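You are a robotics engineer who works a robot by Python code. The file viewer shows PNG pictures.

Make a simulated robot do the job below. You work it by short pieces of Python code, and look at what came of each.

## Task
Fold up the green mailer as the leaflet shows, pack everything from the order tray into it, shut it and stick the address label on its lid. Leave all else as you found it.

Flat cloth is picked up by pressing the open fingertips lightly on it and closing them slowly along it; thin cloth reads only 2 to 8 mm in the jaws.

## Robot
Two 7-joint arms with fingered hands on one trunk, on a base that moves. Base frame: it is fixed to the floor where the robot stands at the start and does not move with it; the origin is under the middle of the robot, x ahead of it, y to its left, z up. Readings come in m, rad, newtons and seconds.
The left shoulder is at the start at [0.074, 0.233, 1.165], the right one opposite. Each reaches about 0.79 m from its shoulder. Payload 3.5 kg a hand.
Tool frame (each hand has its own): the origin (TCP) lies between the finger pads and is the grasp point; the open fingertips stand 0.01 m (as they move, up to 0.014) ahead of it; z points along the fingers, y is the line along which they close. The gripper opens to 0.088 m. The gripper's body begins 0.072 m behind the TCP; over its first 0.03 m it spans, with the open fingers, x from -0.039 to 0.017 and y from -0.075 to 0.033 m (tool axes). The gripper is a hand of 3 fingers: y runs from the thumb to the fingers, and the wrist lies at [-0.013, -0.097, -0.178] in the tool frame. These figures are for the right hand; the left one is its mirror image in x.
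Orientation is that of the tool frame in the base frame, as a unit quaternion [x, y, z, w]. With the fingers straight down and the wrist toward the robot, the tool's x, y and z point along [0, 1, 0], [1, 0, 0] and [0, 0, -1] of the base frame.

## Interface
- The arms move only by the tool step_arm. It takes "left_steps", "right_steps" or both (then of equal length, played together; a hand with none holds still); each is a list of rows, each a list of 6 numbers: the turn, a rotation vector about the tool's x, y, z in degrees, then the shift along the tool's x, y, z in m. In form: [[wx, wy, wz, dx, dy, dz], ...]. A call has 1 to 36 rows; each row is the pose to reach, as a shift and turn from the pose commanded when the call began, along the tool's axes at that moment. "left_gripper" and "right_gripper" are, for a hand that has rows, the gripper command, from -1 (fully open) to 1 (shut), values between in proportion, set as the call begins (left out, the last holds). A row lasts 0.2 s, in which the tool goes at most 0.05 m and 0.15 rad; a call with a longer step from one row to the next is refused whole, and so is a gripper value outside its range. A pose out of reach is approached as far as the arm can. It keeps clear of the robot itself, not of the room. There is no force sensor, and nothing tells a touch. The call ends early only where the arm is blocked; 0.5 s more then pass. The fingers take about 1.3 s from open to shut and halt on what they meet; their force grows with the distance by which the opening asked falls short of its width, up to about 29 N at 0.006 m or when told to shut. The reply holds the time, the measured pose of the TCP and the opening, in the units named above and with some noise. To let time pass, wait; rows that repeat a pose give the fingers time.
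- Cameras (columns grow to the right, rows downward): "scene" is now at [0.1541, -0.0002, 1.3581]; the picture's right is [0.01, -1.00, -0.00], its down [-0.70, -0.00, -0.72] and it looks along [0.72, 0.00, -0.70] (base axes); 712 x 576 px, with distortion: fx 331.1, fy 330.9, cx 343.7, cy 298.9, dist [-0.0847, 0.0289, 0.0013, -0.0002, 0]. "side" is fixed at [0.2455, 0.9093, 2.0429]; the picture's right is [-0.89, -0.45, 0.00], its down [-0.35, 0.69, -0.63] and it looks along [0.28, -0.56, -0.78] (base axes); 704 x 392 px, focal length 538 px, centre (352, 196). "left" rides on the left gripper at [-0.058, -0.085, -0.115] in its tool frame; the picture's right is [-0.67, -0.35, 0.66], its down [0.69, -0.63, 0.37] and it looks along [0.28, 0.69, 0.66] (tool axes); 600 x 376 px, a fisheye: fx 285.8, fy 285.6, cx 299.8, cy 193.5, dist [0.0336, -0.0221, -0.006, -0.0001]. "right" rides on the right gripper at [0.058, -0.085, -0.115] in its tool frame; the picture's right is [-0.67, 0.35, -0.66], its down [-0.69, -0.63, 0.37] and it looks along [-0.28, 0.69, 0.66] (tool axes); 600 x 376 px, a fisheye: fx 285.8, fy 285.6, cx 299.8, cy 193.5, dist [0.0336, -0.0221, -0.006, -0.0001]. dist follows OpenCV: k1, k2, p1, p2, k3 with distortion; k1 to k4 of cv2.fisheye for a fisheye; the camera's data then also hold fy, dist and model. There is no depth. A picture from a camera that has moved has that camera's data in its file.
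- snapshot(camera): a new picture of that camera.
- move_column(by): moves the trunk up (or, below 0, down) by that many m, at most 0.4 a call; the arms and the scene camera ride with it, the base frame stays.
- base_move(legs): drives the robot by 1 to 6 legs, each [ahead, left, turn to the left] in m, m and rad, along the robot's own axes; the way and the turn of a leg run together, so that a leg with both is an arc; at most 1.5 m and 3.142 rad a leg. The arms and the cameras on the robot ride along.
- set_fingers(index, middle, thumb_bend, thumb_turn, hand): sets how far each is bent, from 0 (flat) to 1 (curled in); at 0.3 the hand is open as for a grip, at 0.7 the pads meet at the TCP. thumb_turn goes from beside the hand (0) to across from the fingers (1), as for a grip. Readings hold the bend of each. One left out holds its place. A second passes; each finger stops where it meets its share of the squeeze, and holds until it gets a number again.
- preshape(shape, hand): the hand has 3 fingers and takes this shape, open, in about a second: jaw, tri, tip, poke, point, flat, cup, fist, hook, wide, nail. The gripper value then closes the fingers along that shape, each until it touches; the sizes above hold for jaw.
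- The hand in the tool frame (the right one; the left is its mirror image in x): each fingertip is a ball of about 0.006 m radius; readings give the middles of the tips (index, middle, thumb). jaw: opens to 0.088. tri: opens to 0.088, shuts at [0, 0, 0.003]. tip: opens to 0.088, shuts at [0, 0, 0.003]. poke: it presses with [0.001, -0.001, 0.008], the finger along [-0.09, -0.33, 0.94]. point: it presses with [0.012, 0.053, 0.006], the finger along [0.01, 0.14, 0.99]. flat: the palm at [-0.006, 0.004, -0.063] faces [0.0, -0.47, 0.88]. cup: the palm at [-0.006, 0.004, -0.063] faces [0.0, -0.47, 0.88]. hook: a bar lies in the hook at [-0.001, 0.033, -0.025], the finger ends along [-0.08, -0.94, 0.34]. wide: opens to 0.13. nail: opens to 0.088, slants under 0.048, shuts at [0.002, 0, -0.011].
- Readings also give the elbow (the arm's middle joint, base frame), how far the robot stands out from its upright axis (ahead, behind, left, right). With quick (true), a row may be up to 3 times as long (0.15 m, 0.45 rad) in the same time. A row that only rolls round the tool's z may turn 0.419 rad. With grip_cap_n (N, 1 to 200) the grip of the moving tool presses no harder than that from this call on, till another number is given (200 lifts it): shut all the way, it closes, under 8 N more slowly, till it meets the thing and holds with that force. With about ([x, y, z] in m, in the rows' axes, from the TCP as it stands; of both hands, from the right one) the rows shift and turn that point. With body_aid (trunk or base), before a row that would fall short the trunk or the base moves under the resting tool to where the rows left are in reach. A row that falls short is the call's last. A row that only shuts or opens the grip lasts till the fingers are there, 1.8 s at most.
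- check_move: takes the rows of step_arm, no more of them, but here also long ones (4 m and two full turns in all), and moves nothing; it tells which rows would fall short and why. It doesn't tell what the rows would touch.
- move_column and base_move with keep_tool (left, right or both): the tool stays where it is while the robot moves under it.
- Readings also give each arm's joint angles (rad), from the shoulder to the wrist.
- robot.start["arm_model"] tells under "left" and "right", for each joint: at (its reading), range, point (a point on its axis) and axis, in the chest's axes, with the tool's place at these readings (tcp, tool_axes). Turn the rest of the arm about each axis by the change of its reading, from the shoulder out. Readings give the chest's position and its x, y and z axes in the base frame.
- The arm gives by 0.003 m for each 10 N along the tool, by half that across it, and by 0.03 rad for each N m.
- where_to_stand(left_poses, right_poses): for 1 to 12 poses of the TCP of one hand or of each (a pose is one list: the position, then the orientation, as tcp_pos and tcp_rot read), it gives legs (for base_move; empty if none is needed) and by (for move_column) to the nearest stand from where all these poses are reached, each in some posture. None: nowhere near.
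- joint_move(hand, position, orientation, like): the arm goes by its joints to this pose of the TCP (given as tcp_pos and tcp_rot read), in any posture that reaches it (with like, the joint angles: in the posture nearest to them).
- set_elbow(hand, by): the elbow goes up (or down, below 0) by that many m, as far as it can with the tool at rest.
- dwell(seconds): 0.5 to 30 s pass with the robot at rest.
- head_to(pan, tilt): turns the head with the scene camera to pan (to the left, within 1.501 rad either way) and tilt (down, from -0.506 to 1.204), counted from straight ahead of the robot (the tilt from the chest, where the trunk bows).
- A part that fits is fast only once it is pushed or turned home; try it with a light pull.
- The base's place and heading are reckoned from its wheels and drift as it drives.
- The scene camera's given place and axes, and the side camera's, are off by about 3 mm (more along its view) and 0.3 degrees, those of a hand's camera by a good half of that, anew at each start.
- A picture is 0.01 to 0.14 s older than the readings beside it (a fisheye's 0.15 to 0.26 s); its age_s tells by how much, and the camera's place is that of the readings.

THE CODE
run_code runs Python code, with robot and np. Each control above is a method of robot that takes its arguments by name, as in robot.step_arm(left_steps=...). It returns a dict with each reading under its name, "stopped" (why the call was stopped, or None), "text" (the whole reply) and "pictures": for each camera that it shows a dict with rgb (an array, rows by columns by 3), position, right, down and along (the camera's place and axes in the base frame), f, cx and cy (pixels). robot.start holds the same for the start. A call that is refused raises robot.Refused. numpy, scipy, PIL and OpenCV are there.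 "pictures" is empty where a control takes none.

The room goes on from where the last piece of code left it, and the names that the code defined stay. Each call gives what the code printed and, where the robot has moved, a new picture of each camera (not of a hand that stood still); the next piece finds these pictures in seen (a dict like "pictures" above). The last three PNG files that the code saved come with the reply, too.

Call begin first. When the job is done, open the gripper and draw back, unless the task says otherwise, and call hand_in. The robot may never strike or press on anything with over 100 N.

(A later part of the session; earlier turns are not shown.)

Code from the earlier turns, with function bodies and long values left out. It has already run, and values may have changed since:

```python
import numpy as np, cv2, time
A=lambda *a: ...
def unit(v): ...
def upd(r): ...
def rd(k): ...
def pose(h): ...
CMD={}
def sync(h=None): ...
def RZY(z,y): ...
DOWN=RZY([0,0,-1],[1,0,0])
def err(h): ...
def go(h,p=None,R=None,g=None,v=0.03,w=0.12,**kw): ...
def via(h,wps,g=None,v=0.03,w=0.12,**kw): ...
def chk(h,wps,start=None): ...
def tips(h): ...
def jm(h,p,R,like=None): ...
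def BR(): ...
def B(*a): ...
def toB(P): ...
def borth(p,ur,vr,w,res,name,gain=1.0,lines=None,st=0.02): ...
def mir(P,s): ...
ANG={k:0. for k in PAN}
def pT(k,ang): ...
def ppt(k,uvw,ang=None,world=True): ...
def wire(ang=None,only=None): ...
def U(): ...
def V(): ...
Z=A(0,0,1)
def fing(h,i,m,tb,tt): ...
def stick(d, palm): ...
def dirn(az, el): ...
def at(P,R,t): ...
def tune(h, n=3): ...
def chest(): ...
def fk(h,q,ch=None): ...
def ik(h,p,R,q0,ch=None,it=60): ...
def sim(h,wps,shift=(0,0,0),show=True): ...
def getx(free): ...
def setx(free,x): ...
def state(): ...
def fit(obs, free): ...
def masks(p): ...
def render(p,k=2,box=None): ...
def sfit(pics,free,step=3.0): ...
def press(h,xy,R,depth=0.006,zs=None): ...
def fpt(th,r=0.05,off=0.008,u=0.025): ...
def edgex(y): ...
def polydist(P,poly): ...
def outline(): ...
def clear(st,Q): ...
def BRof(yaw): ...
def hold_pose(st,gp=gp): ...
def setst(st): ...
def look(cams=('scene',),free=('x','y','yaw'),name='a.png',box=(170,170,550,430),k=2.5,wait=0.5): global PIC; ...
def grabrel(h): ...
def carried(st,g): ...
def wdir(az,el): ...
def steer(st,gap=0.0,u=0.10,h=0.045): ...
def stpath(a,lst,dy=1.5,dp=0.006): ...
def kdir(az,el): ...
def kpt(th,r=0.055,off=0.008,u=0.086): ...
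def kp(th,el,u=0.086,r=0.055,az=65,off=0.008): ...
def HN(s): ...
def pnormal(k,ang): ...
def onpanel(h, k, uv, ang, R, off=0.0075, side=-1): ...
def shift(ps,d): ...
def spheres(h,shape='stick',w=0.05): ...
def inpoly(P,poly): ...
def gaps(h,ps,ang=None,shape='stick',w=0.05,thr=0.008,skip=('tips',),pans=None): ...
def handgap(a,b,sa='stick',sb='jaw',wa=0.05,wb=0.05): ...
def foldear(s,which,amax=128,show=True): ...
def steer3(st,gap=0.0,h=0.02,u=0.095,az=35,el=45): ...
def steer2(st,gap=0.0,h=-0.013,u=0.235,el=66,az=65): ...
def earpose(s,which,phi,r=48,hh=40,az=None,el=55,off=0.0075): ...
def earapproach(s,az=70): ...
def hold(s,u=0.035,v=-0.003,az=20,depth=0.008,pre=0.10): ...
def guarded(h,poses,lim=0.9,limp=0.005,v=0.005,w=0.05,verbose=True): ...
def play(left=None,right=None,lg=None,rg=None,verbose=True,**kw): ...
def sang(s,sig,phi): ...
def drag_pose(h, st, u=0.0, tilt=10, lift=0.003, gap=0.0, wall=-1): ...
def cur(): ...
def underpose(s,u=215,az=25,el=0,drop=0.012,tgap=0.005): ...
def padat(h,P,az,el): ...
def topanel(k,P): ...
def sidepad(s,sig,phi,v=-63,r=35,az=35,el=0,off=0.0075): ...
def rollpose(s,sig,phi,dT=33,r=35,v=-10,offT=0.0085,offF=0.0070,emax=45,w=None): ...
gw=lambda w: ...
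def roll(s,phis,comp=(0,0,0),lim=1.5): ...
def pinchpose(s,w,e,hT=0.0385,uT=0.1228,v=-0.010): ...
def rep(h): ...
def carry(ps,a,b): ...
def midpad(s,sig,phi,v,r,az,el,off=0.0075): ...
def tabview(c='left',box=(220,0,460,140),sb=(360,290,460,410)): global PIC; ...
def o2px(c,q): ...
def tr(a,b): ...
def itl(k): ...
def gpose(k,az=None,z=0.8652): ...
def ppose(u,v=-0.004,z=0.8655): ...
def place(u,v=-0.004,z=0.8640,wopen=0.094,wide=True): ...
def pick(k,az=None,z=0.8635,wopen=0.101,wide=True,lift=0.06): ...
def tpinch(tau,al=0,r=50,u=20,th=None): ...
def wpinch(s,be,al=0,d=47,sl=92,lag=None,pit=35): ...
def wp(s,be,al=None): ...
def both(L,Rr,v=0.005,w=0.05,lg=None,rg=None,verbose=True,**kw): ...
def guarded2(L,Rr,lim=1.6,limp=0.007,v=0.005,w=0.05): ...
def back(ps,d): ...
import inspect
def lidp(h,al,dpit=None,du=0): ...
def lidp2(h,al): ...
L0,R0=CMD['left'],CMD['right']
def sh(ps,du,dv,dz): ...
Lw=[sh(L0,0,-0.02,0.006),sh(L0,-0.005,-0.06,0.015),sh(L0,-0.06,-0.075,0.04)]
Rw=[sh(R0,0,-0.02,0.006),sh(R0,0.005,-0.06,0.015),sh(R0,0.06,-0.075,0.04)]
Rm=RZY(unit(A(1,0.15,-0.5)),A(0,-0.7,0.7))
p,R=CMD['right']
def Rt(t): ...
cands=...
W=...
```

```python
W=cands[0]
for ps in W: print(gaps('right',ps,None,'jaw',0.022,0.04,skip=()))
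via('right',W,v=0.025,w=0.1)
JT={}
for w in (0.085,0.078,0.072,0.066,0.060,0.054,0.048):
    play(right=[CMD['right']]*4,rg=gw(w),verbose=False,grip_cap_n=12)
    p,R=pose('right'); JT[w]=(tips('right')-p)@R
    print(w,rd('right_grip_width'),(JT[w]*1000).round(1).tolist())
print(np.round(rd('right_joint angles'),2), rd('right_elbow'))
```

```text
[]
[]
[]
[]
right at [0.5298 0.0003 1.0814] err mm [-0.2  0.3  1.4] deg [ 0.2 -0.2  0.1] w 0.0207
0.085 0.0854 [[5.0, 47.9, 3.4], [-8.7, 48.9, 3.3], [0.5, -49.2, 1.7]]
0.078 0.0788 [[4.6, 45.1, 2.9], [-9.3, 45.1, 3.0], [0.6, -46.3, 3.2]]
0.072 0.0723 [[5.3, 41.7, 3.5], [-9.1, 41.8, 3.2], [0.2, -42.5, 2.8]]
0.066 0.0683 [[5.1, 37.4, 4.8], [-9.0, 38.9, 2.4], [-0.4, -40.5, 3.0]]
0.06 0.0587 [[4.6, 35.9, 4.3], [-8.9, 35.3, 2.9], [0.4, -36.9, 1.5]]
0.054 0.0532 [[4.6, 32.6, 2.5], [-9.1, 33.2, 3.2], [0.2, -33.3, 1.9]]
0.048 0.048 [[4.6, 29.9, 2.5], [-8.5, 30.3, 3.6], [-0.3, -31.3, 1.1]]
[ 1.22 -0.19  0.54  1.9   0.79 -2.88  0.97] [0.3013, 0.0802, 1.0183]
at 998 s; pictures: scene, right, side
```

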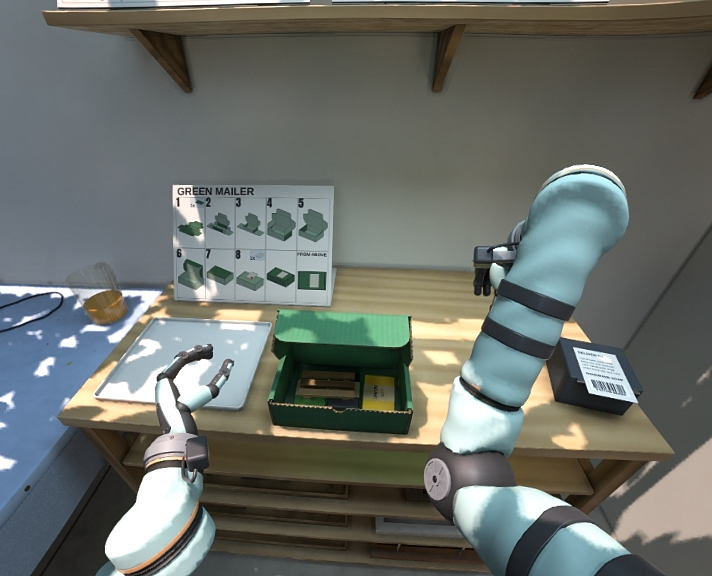

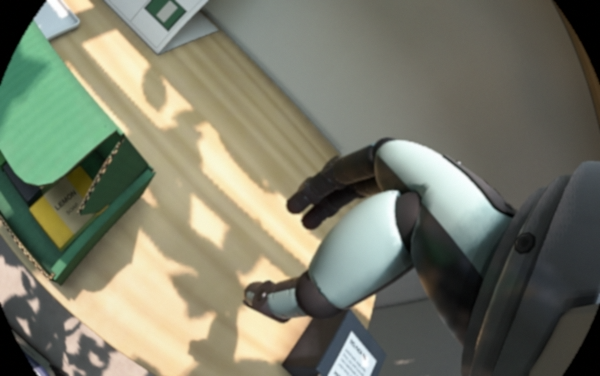

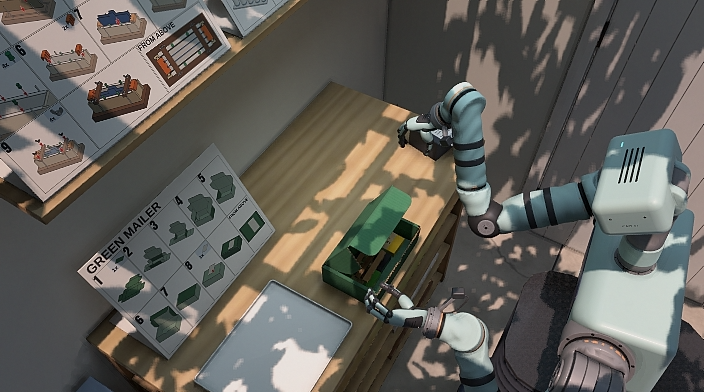

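```python
print(np.round(robot.start['right_joint angles'],2), robot.start['right_elbow'], robot.start['right_tcp_pos'])
print([ (j['range']) for j in robot.start['arm_model']['right']['joints']] if 'joints' in robot.start['arm_model']['right'] else robot.start['arm_model']['right'])
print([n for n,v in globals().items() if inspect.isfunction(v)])
sim('right',[(B(A(0,0.0,0.24)),Rt(-15)),(B(A(0,0.0,0.18)),Rt(-30)),(B(A(0,-0.04,0.10)),Rt(22))])
```

```text
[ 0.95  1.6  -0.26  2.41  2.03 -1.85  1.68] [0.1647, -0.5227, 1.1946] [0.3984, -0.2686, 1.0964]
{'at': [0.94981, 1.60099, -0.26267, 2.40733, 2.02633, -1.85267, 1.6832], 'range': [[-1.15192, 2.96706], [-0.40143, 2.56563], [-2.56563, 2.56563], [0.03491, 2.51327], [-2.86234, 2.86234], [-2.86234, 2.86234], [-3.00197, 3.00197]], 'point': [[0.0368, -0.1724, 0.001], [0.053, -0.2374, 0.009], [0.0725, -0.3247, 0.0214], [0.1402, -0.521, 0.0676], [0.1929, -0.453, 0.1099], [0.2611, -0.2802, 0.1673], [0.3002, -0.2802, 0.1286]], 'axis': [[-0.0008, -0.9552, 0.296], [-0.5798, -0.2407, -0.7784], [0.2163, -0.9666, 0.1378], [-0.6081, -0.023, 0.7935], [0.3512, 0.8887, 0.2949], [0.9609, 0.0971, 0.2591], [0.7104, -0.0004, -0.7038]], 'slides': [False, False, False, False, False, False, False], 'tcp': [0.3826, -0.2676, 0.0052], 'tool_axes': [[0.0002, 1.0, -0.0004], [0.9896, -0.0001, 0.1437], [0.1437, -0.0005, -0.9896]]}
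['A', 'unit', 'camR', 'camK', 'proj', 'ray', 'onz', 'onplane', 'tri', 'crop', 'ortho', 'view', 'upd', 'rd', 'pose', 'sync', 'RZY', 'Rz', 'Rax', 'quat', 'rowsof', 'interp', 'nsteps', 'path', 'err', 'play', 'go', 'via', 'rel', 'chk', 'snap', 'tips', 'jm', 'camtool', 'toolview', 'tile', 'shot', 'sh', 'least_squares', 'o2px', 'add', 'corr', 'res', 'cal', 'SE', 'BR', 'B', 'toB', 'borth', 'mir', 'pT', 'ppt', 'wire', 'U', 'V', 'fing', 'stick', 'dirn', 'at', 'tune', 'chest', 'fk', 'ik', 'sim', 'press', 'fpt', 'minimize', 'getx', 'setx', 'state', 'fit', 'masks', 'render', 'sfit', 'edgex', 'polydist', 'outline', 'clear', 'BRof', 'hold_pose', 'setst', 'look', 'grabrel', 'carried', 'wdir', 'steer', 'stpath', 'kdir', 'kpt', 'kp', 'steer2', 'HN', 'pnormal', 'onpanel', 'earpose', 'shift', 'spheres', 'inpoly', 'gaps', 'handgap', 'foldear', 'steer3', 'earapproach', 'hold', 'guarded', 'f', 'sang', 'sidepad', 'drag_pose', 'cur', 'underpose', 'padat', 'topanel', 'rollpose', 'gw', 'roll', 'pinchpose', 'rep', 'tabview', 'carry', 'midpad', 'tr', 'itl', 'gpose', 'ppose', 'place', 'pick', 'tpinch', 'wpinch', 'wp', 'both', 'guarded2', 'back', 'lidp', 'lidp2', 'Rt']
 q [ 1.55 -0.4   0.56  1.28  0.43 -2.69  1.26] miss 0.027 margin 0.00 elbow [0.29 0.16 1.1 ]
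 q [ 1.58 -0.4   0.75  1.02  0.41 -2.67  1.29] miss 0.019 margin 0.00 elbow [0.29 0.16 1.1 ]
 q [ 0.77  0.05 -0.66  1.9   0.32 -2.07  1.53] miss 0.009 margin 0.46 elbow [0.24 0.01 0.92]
at 998 s; pictures: none, as the robot has not moved
```

```python
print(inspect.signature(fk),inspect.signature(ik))
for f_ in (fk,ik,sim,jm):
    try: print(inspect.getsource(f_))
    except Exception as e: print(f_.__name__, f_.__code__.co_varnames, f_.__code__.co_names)
q0=A(rd('right_joint angles')); r=fk('right',q0); print(r)
```

```text
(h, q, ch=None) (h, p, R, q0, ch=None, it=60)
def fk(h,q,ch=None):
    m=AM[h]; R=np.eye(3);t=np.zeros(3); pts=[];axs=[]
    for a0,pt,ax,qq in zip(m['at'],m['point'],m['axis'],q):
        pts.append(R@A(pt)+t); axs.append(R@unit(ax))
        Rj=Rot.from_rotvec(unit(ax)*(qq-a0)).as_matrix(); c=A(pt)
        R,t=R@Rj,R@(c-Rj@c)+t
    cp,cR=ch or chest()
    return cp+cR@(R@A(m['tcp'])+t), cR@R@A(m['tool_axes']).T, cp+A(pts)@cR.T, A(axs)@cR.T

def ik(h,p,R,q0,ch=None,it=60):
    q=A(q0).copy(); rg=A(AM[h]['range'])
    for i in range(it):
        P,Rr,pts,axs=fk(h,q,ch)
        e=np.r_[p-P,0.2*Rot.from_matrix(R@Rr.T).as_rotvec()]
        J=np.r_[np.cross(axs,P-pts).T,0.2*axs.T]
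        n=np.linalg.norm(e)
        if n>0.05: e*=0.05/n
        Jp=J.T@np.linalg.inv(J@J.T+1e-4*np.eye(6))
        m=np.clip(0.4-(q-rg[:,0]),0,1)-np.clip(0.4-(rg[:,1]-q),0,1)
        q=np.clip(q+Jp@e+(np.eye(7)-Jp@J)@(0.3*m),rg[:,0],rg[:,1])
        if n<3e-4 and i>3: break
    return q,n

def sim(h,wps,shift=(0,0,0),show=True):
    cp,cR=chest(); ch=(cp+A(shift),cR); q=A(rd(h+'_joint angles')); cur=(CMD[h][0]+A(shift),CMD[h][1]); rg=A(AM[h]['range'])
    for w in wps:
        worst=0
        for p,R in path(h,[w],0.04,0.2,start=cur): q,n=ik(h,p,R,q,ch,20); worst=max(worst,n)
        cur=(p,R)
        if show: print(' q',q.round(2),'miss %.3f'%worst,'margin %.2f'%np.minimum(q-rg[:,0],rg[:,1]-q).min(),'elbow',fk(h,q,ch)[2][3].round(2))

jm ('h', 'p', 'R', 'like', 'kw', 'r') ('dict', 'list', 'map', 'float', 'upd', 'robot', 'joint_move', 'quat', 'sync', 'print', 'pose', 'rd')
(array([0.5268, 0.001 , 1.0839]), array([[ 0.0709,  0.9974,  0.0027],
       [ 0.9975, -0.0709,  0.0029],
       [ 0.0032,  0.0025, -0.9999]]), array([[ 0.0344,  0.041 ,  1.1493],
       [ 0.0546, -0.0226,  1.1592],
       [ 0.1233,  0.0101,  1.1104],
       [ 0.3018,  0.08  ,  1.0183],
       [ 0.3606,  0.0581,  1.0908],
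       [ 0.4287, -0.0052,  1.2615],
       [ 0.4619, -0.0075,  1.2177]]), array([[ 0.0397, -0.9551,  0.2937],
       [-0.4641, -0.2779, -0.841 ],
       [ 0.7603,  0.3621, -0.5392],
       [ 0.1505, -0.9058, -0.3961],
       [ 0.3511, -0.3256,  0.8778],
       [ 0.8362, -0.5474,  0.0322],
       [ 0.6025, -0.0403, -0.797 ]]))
at 998 s; pictures: none, as the robot has not moved
```

```python
qs=A(robot.start['right_joint angles'])
P1=(A(0.52,-0.06,1.13),Rt(25))
print(chk('right',[P1]))
q1,n=ik('right',*P1,q0); print(q1.round(2),n)
q2,n=ik('right',*P1,qs); print(q2.round(2),n,fk('right',q2)[2][3].round(2))
for t in np.linspace(0,1,9):
    r=fk('right',q1+(q2-q1)*t); print(r[0].round(3),r[2][3].round(2))
q=q2
for ps in [(B(A(0,0.0,0.24)),Rt(-15)),(B(A(0,0.0,0.18)),Rt(-30)),(B(A(0,-0.04,0.10)),Rt(22))]:
    q,n=ik('right',*ps,q); print(q.round(2),round(n,4),fk('right',q)[2][3].round(2))
```

```text
every row is in reach
right fingertips at the last pose, as now bent (base frame): [[0.548, -0.057, 1.141], [0.547, -0.071, 1.141], [0.492, -0.058, 1.116]]
[ 1.01  0.07  0.43  2.19  0.88 -2.48  0.79] 1.012940170426561e-05
[ 0.95  1.23 -0.32  2.19  1.3  -1.78  1.53] 1.2741655362750092e-05 [ 0.22 -0.27  1.12]
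[ 0.52 -0.06  1.13] [ 0.29 -0.01  0.97]
[ 0.526 -0.059  1.161] [ 0.3  -0.05  0.98]
[ 0.53  -0.053  1.183] [ 0.3  -0.09  0.99]
[ 0.531 -0.046  1.195] [ 0.3  -0.13  1.01]
[ 0.532 -0.039  1.196] [ 0.29 -0.16  1.03]
[ 0.531 -0.035  1.189] [ 0.27 -0.2   1.05]
[ 0.53  -0.036  1.174] [ 0.26 -0.23  1.07]
[ 0.526 -0.044  1.154] [ 0.24 -0.25  1.09]
[ 0.52 -0.06  1.13] [ 0.22 -0.27  1.12]
[ 1.68  0.45 -0.87  1.29  1.92 -2.27  1.94] 0.0 [ 0.36 -0.03  1.18]
[ 1.62  0.35 -0.87  1.02  2.01 -2.27  1.8 ] 0.0 [ 0.36 -0.    1.16]
[ 1.29  0.48 -1.2   1.93  0.97 -2.17  2.32] 0.0 [ 0.34 -0.07  1.06]
at 998 s; pictures: scene, side
```

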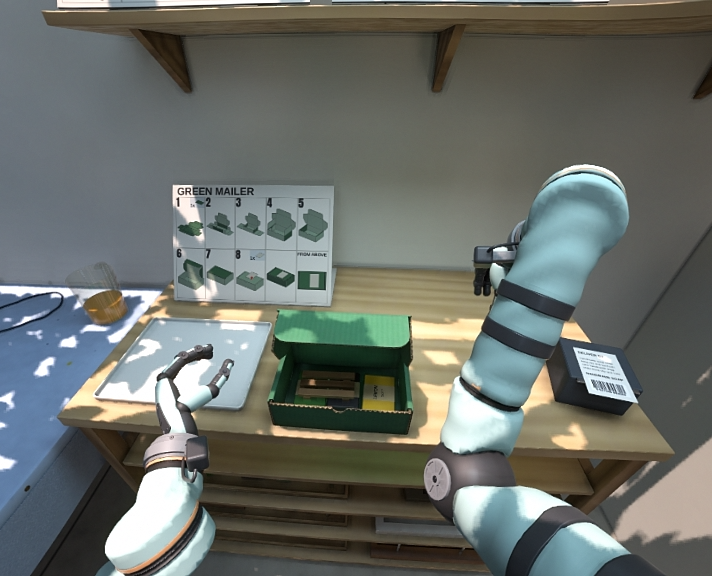

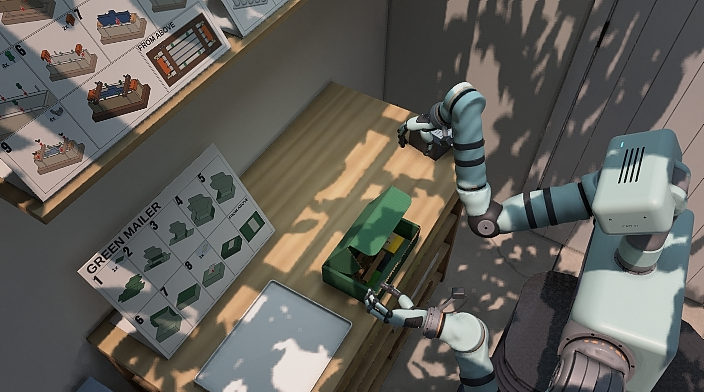

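```python
go('right',*P1,v=0.025,w=0.1)
jm('right',*P1,like=q2)
pl,Rl=CMD['left']
Rcam=RZY(-Z,unit(U()+0.2*V()))
LW=[(A(0.54,0.45,1.06),Rl),(A(0.56,0.47,1.06),RZY(unit(A(0.7,-0.3,-0.65)),A(0.5,1,0))),(A(0.56,0.47,1.04),RZY(unit(A(0.35,-0.15,-0.93)),A(1,0.3,0))),(A(0.55,0.44,1.0),RZY(-Z,A(1,-0.5,0))),(B(A(-0.195,-0.005,0.05)),Rcam)]
print(chk('left',LW)); sim('left',LW)
for ps in LW: print(gaps('left',ps,None,'jaw',0.022,0.04,skip=()))
```

```text
right at [ 0.5199 -0.0614  1.132 ] err mm [-0.1 -1.4  2. ] deg [ 0.   0.1 -0.1] w 0.048
right [ 0.5204 -0.0602  1.1303] [1.098, 1.41, -0.552, 2.204, 1.293, -1.602, 1.606]
every row is in reach
left fingertips at the last pose, as now bent (base frame): [[0.549, 0.39, 0.899], [0.562, 0.392, 0.9], [0.549, 0.426, 0.9]]
 q [ 0.33  0.49 -0.21  2.2  -0.24 -1.07  2.52] miss 0.000 margin 0.32 elbow [0.13 0.58 0.89]
 q [ 0.73  0.31  0.01  2.11  0.59 -2.18  2.27] miss 0.000 margin 0.40 elbow [0.24 0.52 0.93]
 q [ 0.76  0.66 -0.1   2.03  1.01 -1.99  1.55] miss 0.000 margin 0.49 elbow [0.24 0.61 0.98]
 q [ 0.89  0.75 -0.2   1.75  1.56 -1.93  0.77] miss 0.000 margin 0.76 elbow [0.26 0.62 1.02]
 q [ 0.92  0.56 -0.2   1.27  1.93 -2.01 -0.36] miss 0.000 margin 0.85 elbow [0.28 0.57 1.  ]
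[]
[]
[]
[]
['fing/Sl 38', 'fing/Rl 38', 'tips/tray 7']
at 1002 s; pictures: scene, right, side
```

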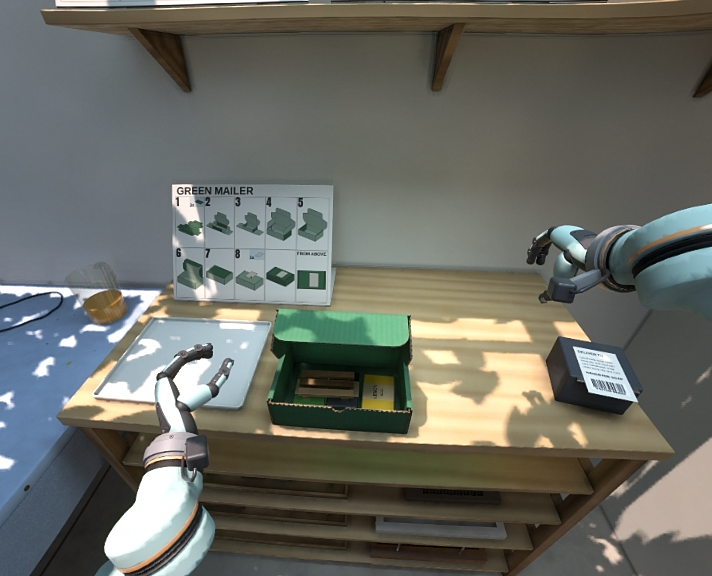

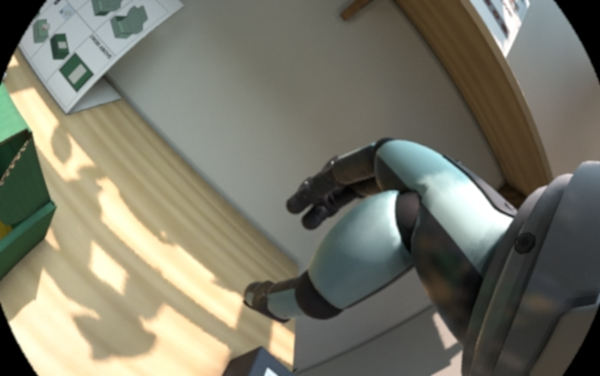

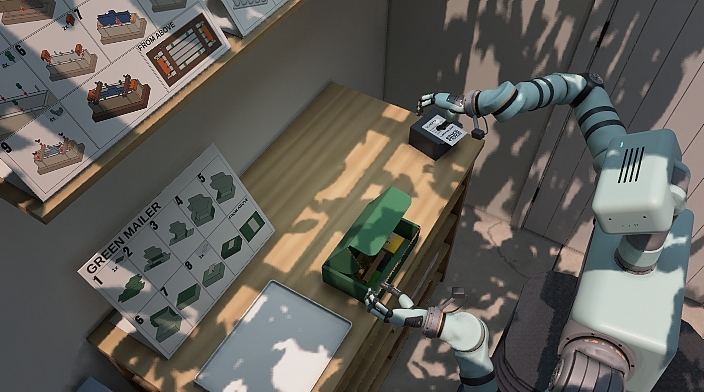

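```python
LW[-1]=(B(A(-0.195,-0.005,0.06)),Rcam)
via('left',LW,v=0.025,w=0.1)
def cg(al,tau,a=52,r=38,u=3,off=0.0068,tilt=None):
    ang={'lid':al,'T':tau}
    Pf=ppt('lid',(u,289-a),ang)-pnormal('lid',ang)*off
    Pt=ppt('T',(u,289+r),ang)-pnormal('T',ang)*off
    D=np.linalg.norm(Pf-Pt); y=(Pf-Pt)/D; t=np.degrees(np.arctan2(y[2],y@V()))
    R=Rt(t if tilt is None else tilt); w=D-0.012
    return (Pt-R@A(0,-D/2-0.0005,0.0025),R),w,t
SEQ=[(31,66),(38,72),(45,80),(51,88),(56,96),(60,102),(64,104),(68,104),(71,103)]
for al,tau in SEQ:
    ps,w,t=cg(al,tau); tip=ppt('T',(0,352.5),{'lid':al,'T':tau},world=False)*1000
    print(al,tau,'w %.1f t %.0f'%(w*1000,t),(toB(ps[0])*1000).round(0),'flap tip',tip.round(1),gaps('right',ps,{'lid':al,'T':tau},'jaw',w,0.01,skip=('tips',)), handgap(ps,CMD['left'],'jaw','jaw',w,0.02))
print(ppt('F',(50,-144),world=False)*1000)
look(cams=('scene','side','left'),free=('x','y','yaw','lid','T'),box=(200,230,500,460),k=3)
```

```text
left at [0.5517 0.407  0.9117] err mm [ 1.8 -2.   0.7] deg [-0.5 -0.   0.3] w 0.0209
31 66 w 71.2 t -33 [  3.   6. 179.] flap tip [  0.  -55.8 191.3] ['thumb/T 9'] tips/palm 157
38 72 w 69.2 t -24 [  3.  -7. 168.] flap tip [  0.  -68.  167.7] ['thumb/T 8'] tips/palm 154
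45 80 w 66.2 t -14 [  3. -18. 154.] flap tip [  0.  -74.6 141.5] ['thumb/T 7'] tips/palm 152
51 88 w 62.8 t -5 [  3. -25. 141.] flap tip [  0.  -75.3 118.8] ['thumb/T 7'] fing/palm 150
56 96 w 59.1 t 3 [  3. -29. 130.] flap tip [  0.  -71.7 100.3] ['thumb/T 6'] fing/palm 149
60 102 w 56.1 t 10 [  3. -31. 122.] flap tip [  0.  -67.4  87.2] ['thumb/T 5'] fing/palm 148
64 104 w 55.0 t 14 [  3. -34. 114.] flap tip [  0.  -66.1  76.5] ['thumb/T 5'] fing/palm 147
68 104 w 55.0 t 18 [  3. -37. 106.] flap tip [  0.  -66.3  66.5] ['thumb/T 5'] fing/palm 147
71 103 w 55.6 t 21 [  3. -39. 100.] flap tip [  0.  -67.   59.1] ['thumb/T 5'] fing/palm 147
[ 50.     -79.3481  69.3307]
o [0.5443 0.2131 0.851 ] yaw -4.8 F=86 K=88 lid=32 T=68 eFr=90 eKr=90 Sr=90 Rr=90 Ir=90 Wr=83 eFl=90 eKl=90 Sl=90 Rl=90 Il=90 Wl=83
at 1012 s; pictures: scene, left, side, a.png
```

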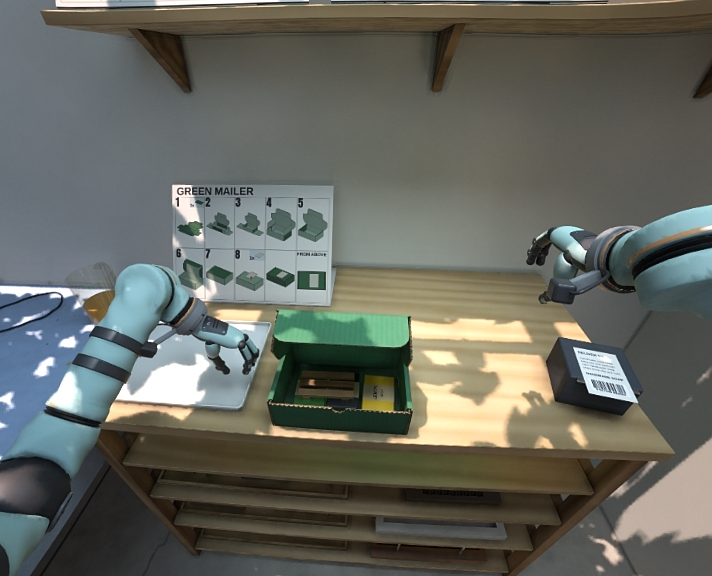

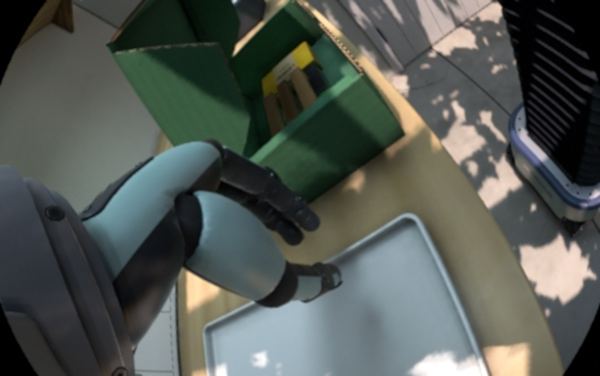

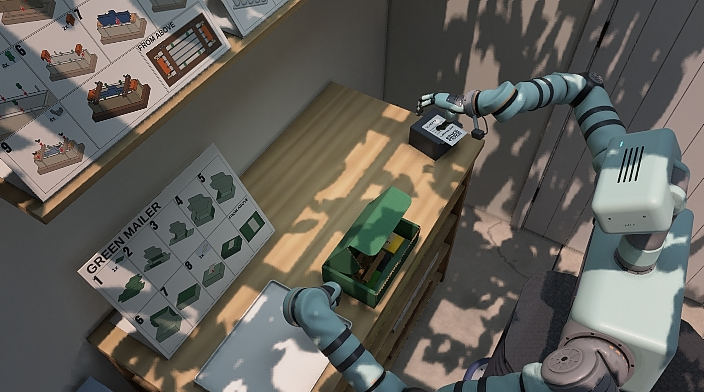

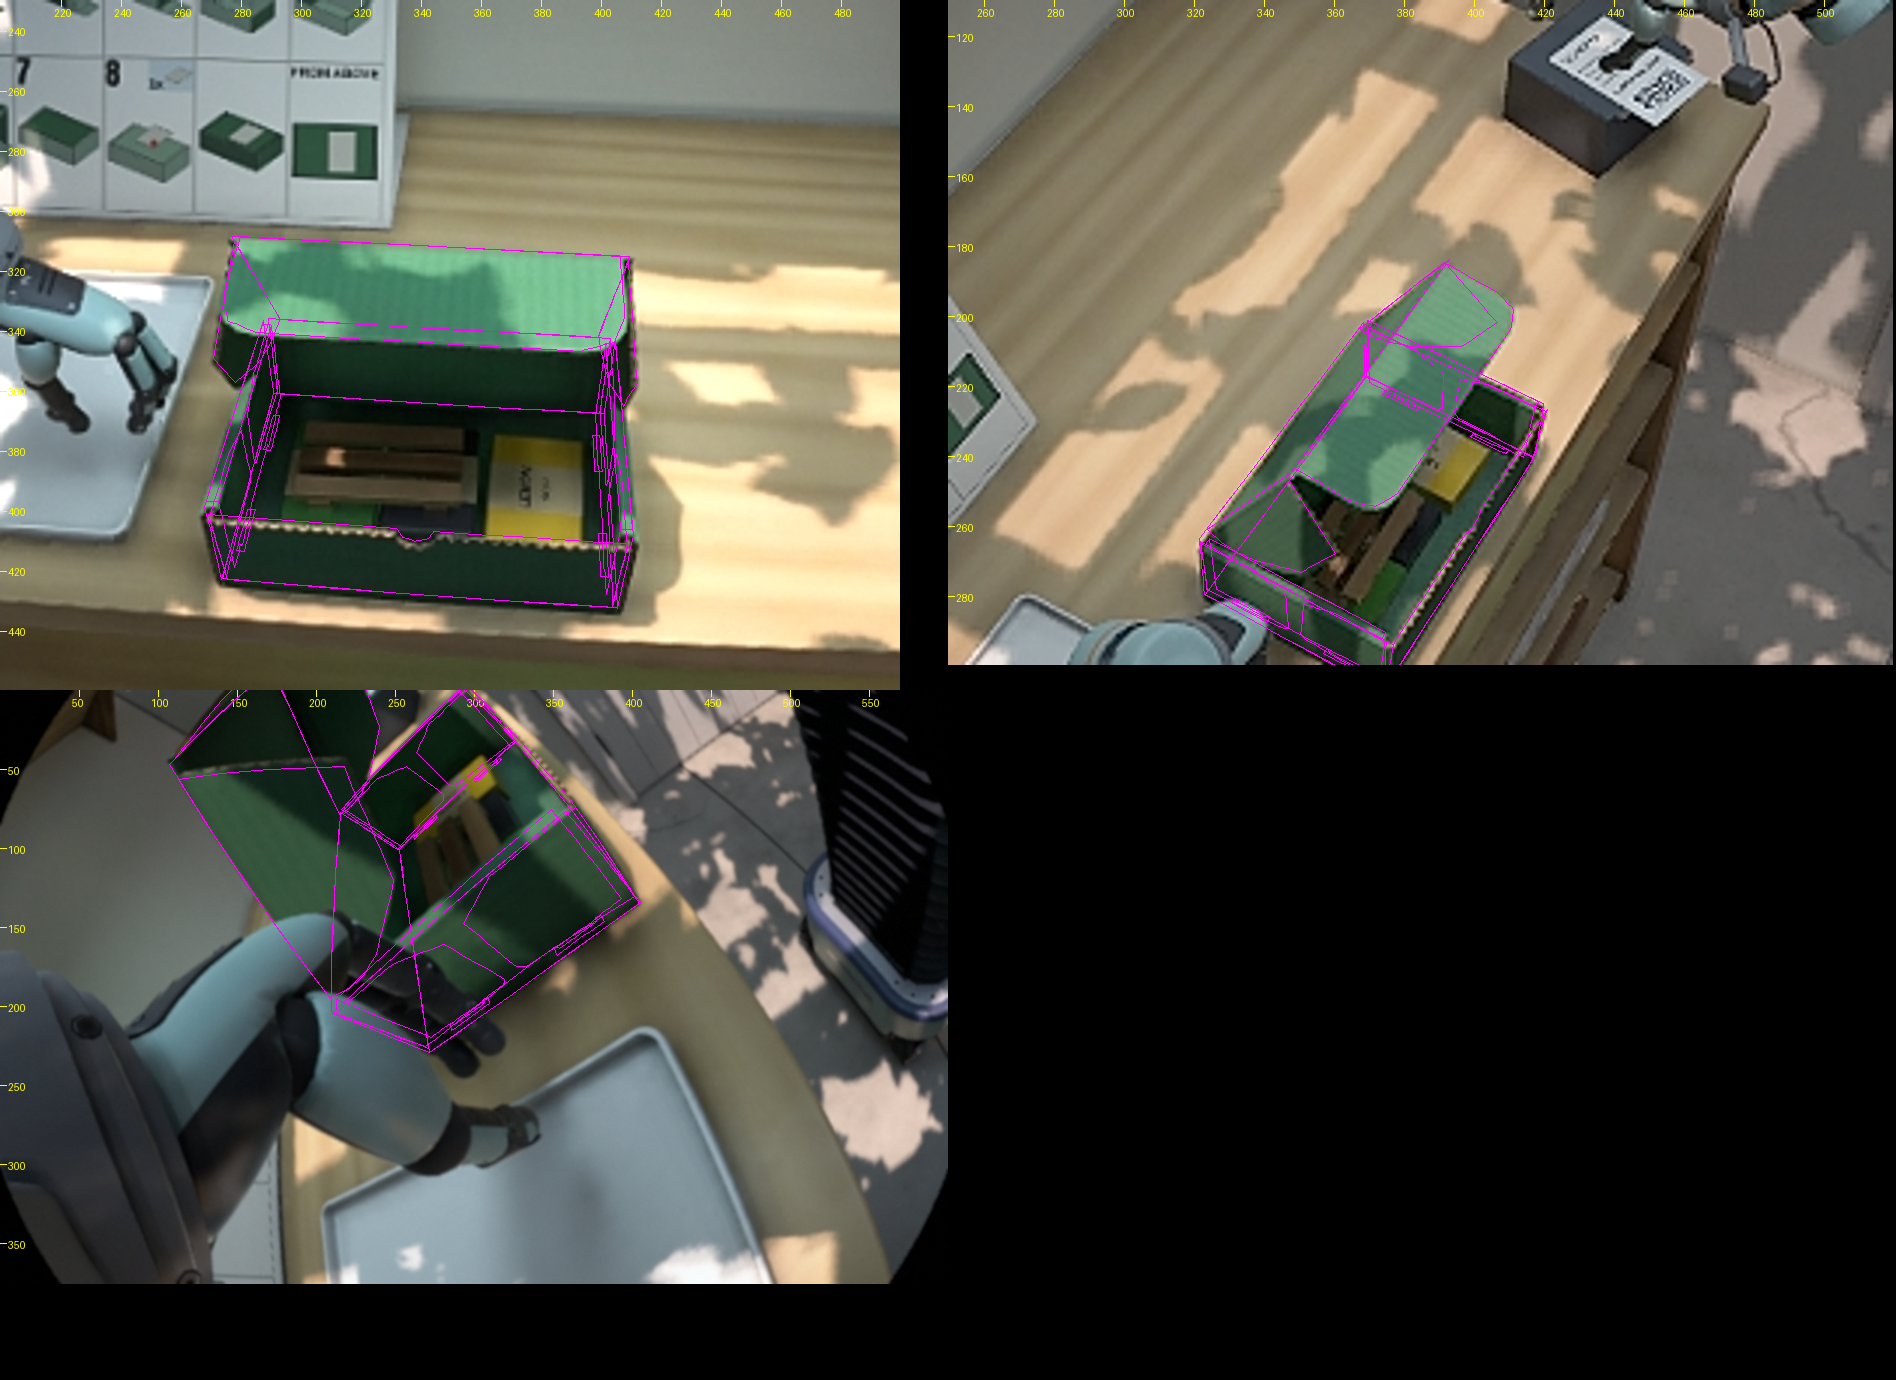

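```python
yy=unit(U()+0.12*V()); t=np.radians(28)
Rc2=RZY(-Z*np.cos(t)+yy*np.sin(t),yy*np.cos(t)+Z*np.sin(t))
pc=(B(A(-0.18,-0.02,0.085)),Rc2)
print(gaps('left',pc,None,'jaw',0.022,0.04,skip=()),chk('left',[pc]))
go('left',*pc,v=0.015,w=0.08)
setst((0.542,0.2137,-4.4)); ANG.update(lid=31,T=67)
ps,w,t=cg(31,67)
W=[(A(0.53,0.06,1.13),Rt(0)),(B(A(0.003,0.02,0.25)),Rt(-25)),(ps[0]-ps[1][:,2]*0.025,ps[1])]
print(chk('right',W+[cg(*s)[0] for s in SEQ]))
for q in W: print(gaps('right',q,None,'jaw',0.074,0.03,skip=()))
via('right',W,g=gw(0.072),v=0.02,w=0.08)
look(cams=('scene','side','left','right'),free=None,box=(200,230,500,460),k=3)
rep('right')
```

```text
['tips/tray 35'] every row is in reach
left fingertips at the last pose, as now bent (base frame): [[0.536, 0.376, 0.942], [0.55, 0.377, 0.943], [0.54, 0.407, 0.927]]
left at [0.5402 0.3936 0.9385] err mm [ 0.8 -0.6  2.5] deg [-0.2  0.1  0.1] w 0.0209
every row is in reach
right fingertips at the last pose, as now bent (base frame): [[0.533, 0.217, 0.959], [0.532, 0.203, 0.959], [0.475, 0.217, 0.938]]
[]
[]
['tips/lid 23', 'tips/T 21']
right at [0.5624 0.212  1.0498] err mm [ 1.6  2.8 -0.8] deg [ 0.   0.1 -0.2] w 0.0705
right w 0.0705 [ 1.7  2.6 -0.6] [ 0.   0.1 -0.2] [[-4.0, 53.2, 173.6], [9.5, 53.9, 173.1], [0.5, -16.1, 221.3]] [0.38, 0.37, 0.39, 0.98]
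at 1018 s; pictures: scene, right, left, side, a.png
```

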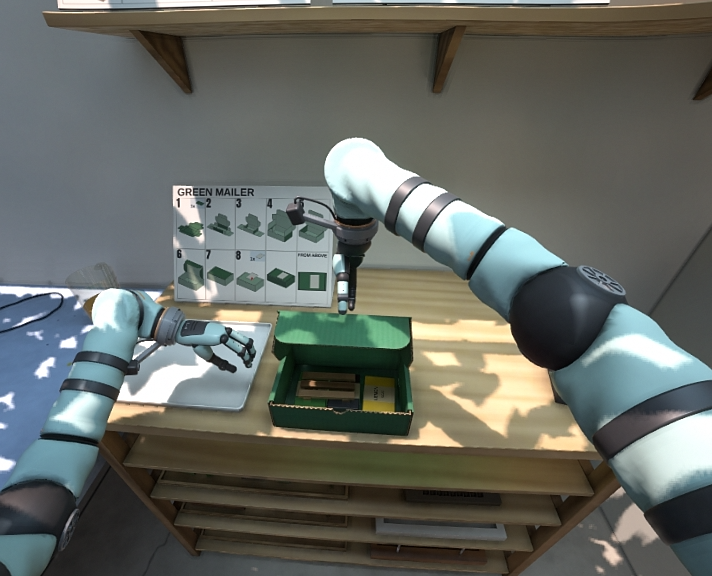

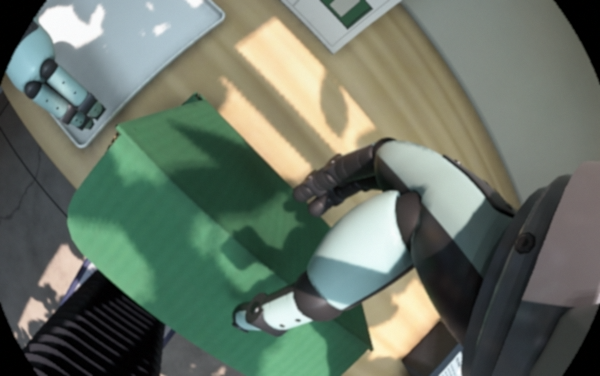

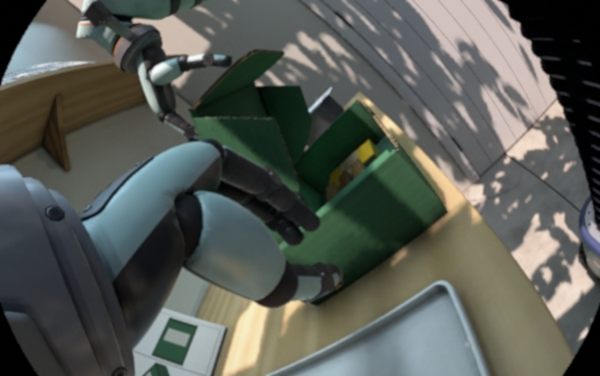

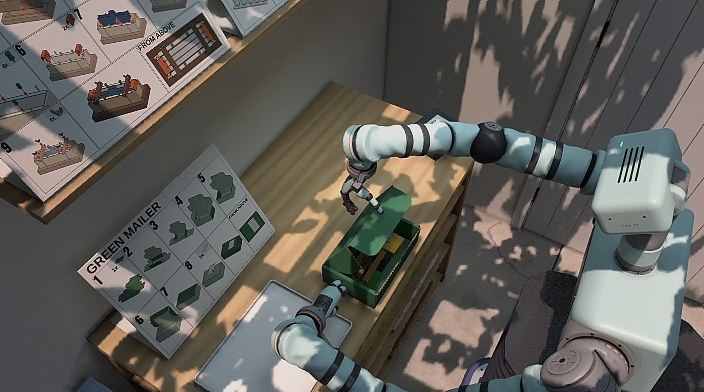

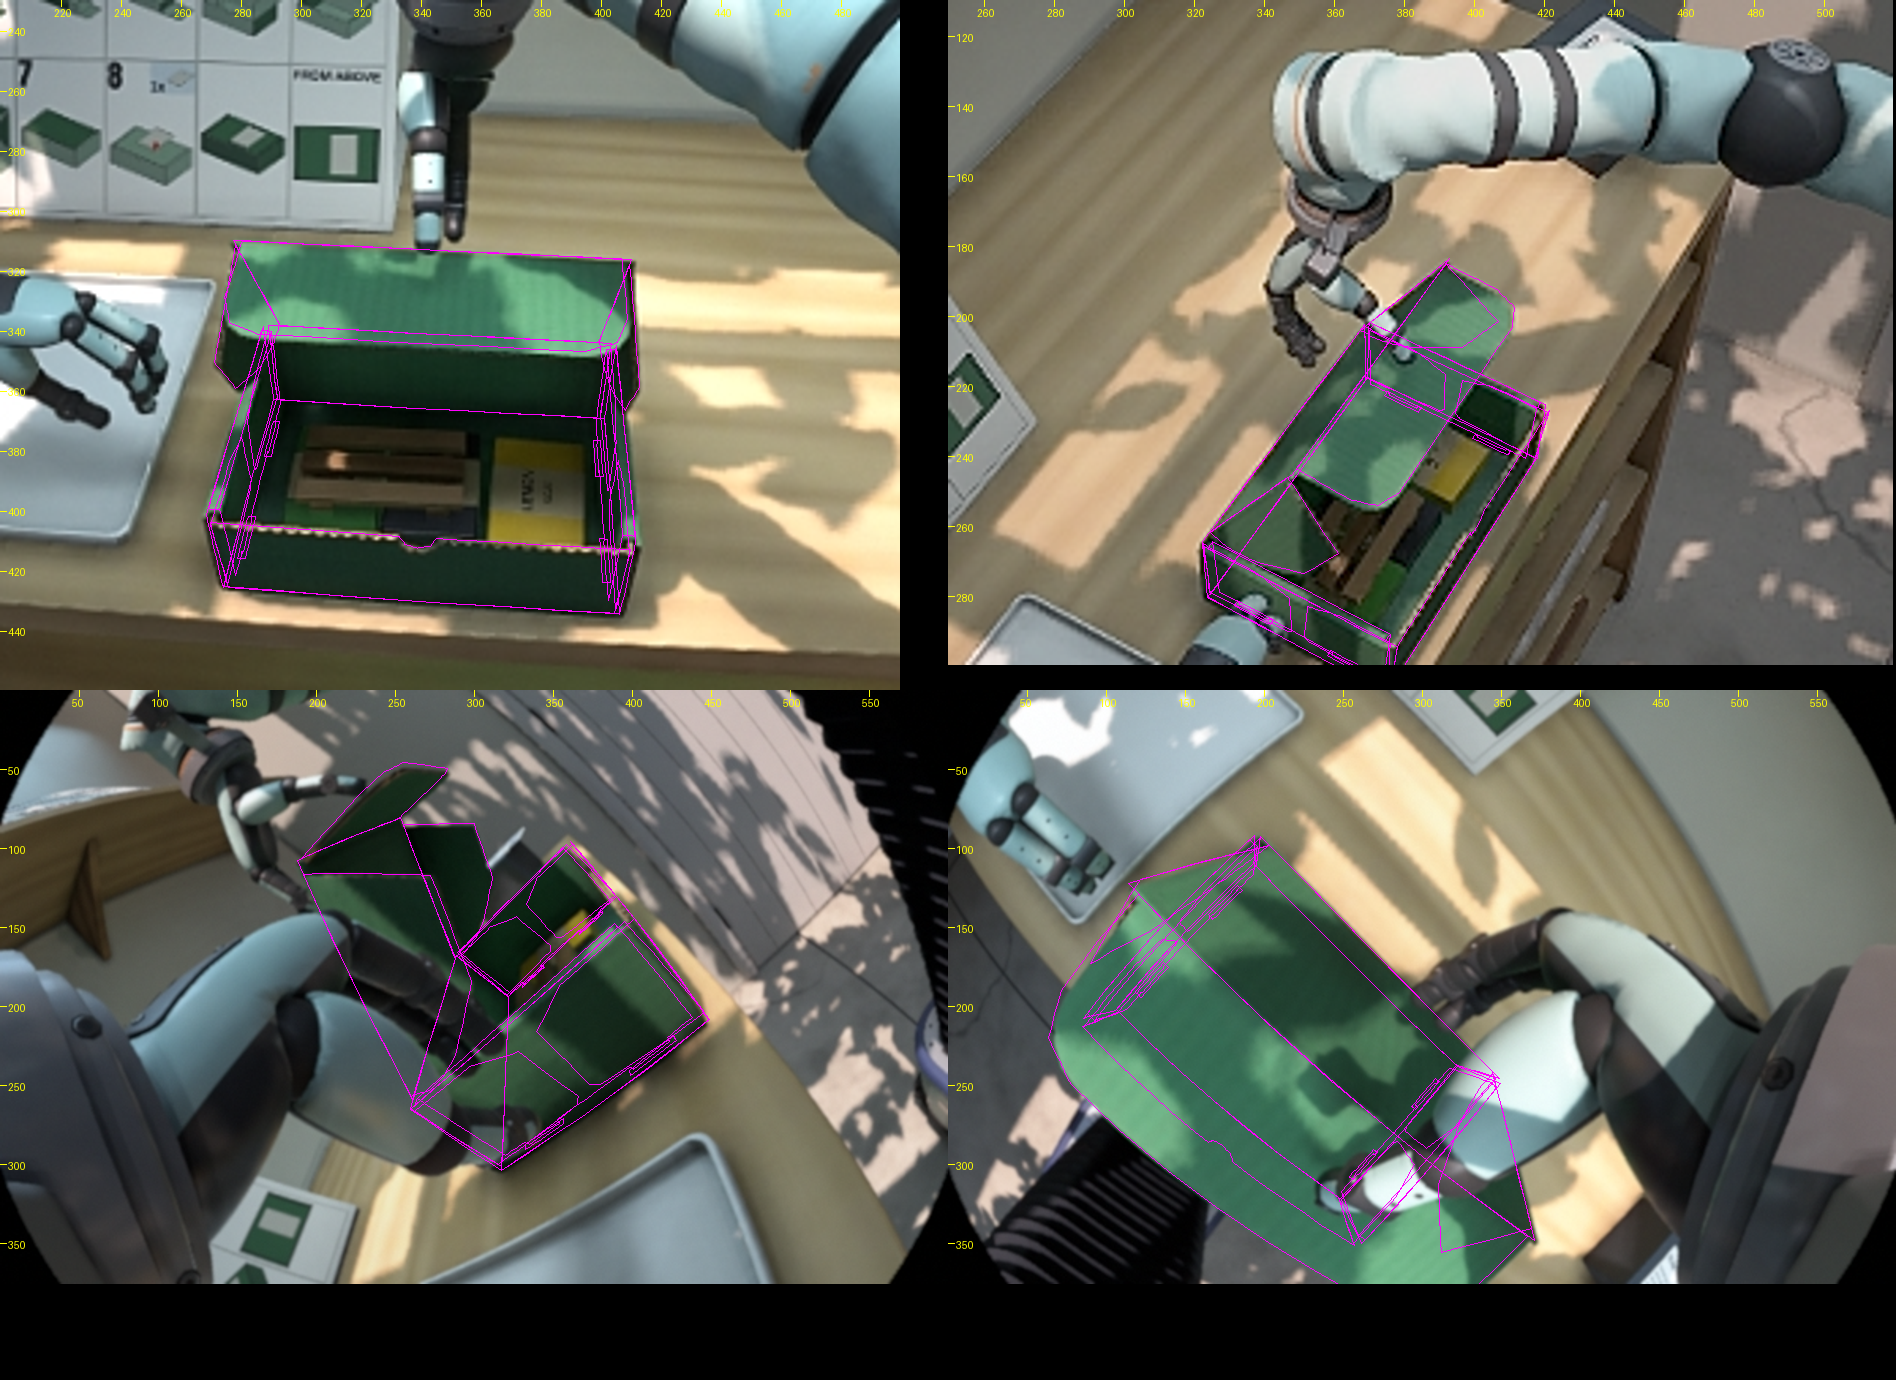

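```python
def cstep(al,tau,setw=True,**kw):
    ps,w,t=cg(al,tau,**kw)
    ok=go('right',*ps,g=gw(w) if setw else None,v=0.004,w=0.035,verbose=False); e=err('right')
    print(al,tau,'w %.1f/%.1f'%(w*1000,rd('right_grip_width')*1000),(e[0]*1000).round(1),e[1].round(1))
    ANG.update(lid=al,T=tau)
    return ok and np.linalg.norm(e[0])<0.007 and np.linalg.norm(e[1])<1.5
for al,tau,sw in [(31,67,False),(38,71,False),(45,80,True),(51,88,True)]:
    if not cstep(al,tau,sw): print('GUARD'); break
ANG.update(Wr=86,Wl=86)
look(cams=('scene','side','left','right'),free=None,box=(200,230,500,460),k=3)
rep('right')
```

```text
31 67 w 70.9/70.5 [-0.1 -0.3 -0.2] [ 0.   0.1 -0.2]
38 71 w 69.6/73.8 [ 0.1 -1.2  0.6] [ 0.   0.1 -0.2]
45 80 w 66.2/64.9 [1.2 0.1 2.1] [ 0.3  0.1 -0.1]
51 88 w 62.8/60.1 [-1.2  0.6  3.8] [ 0.2  0.1 -0.1]
right w 0.0631 [-1.   0.4  3.9] [0.2 0.2 0. ] [[-2.3, 10.6, 138.6], [12.3, 11.2, 139.4], [3.5, -66.0, 147.2]] [0.42, 0.42, 0.4, 0.99]
at 1025 s; pictures: scene, right, side, a.png
```

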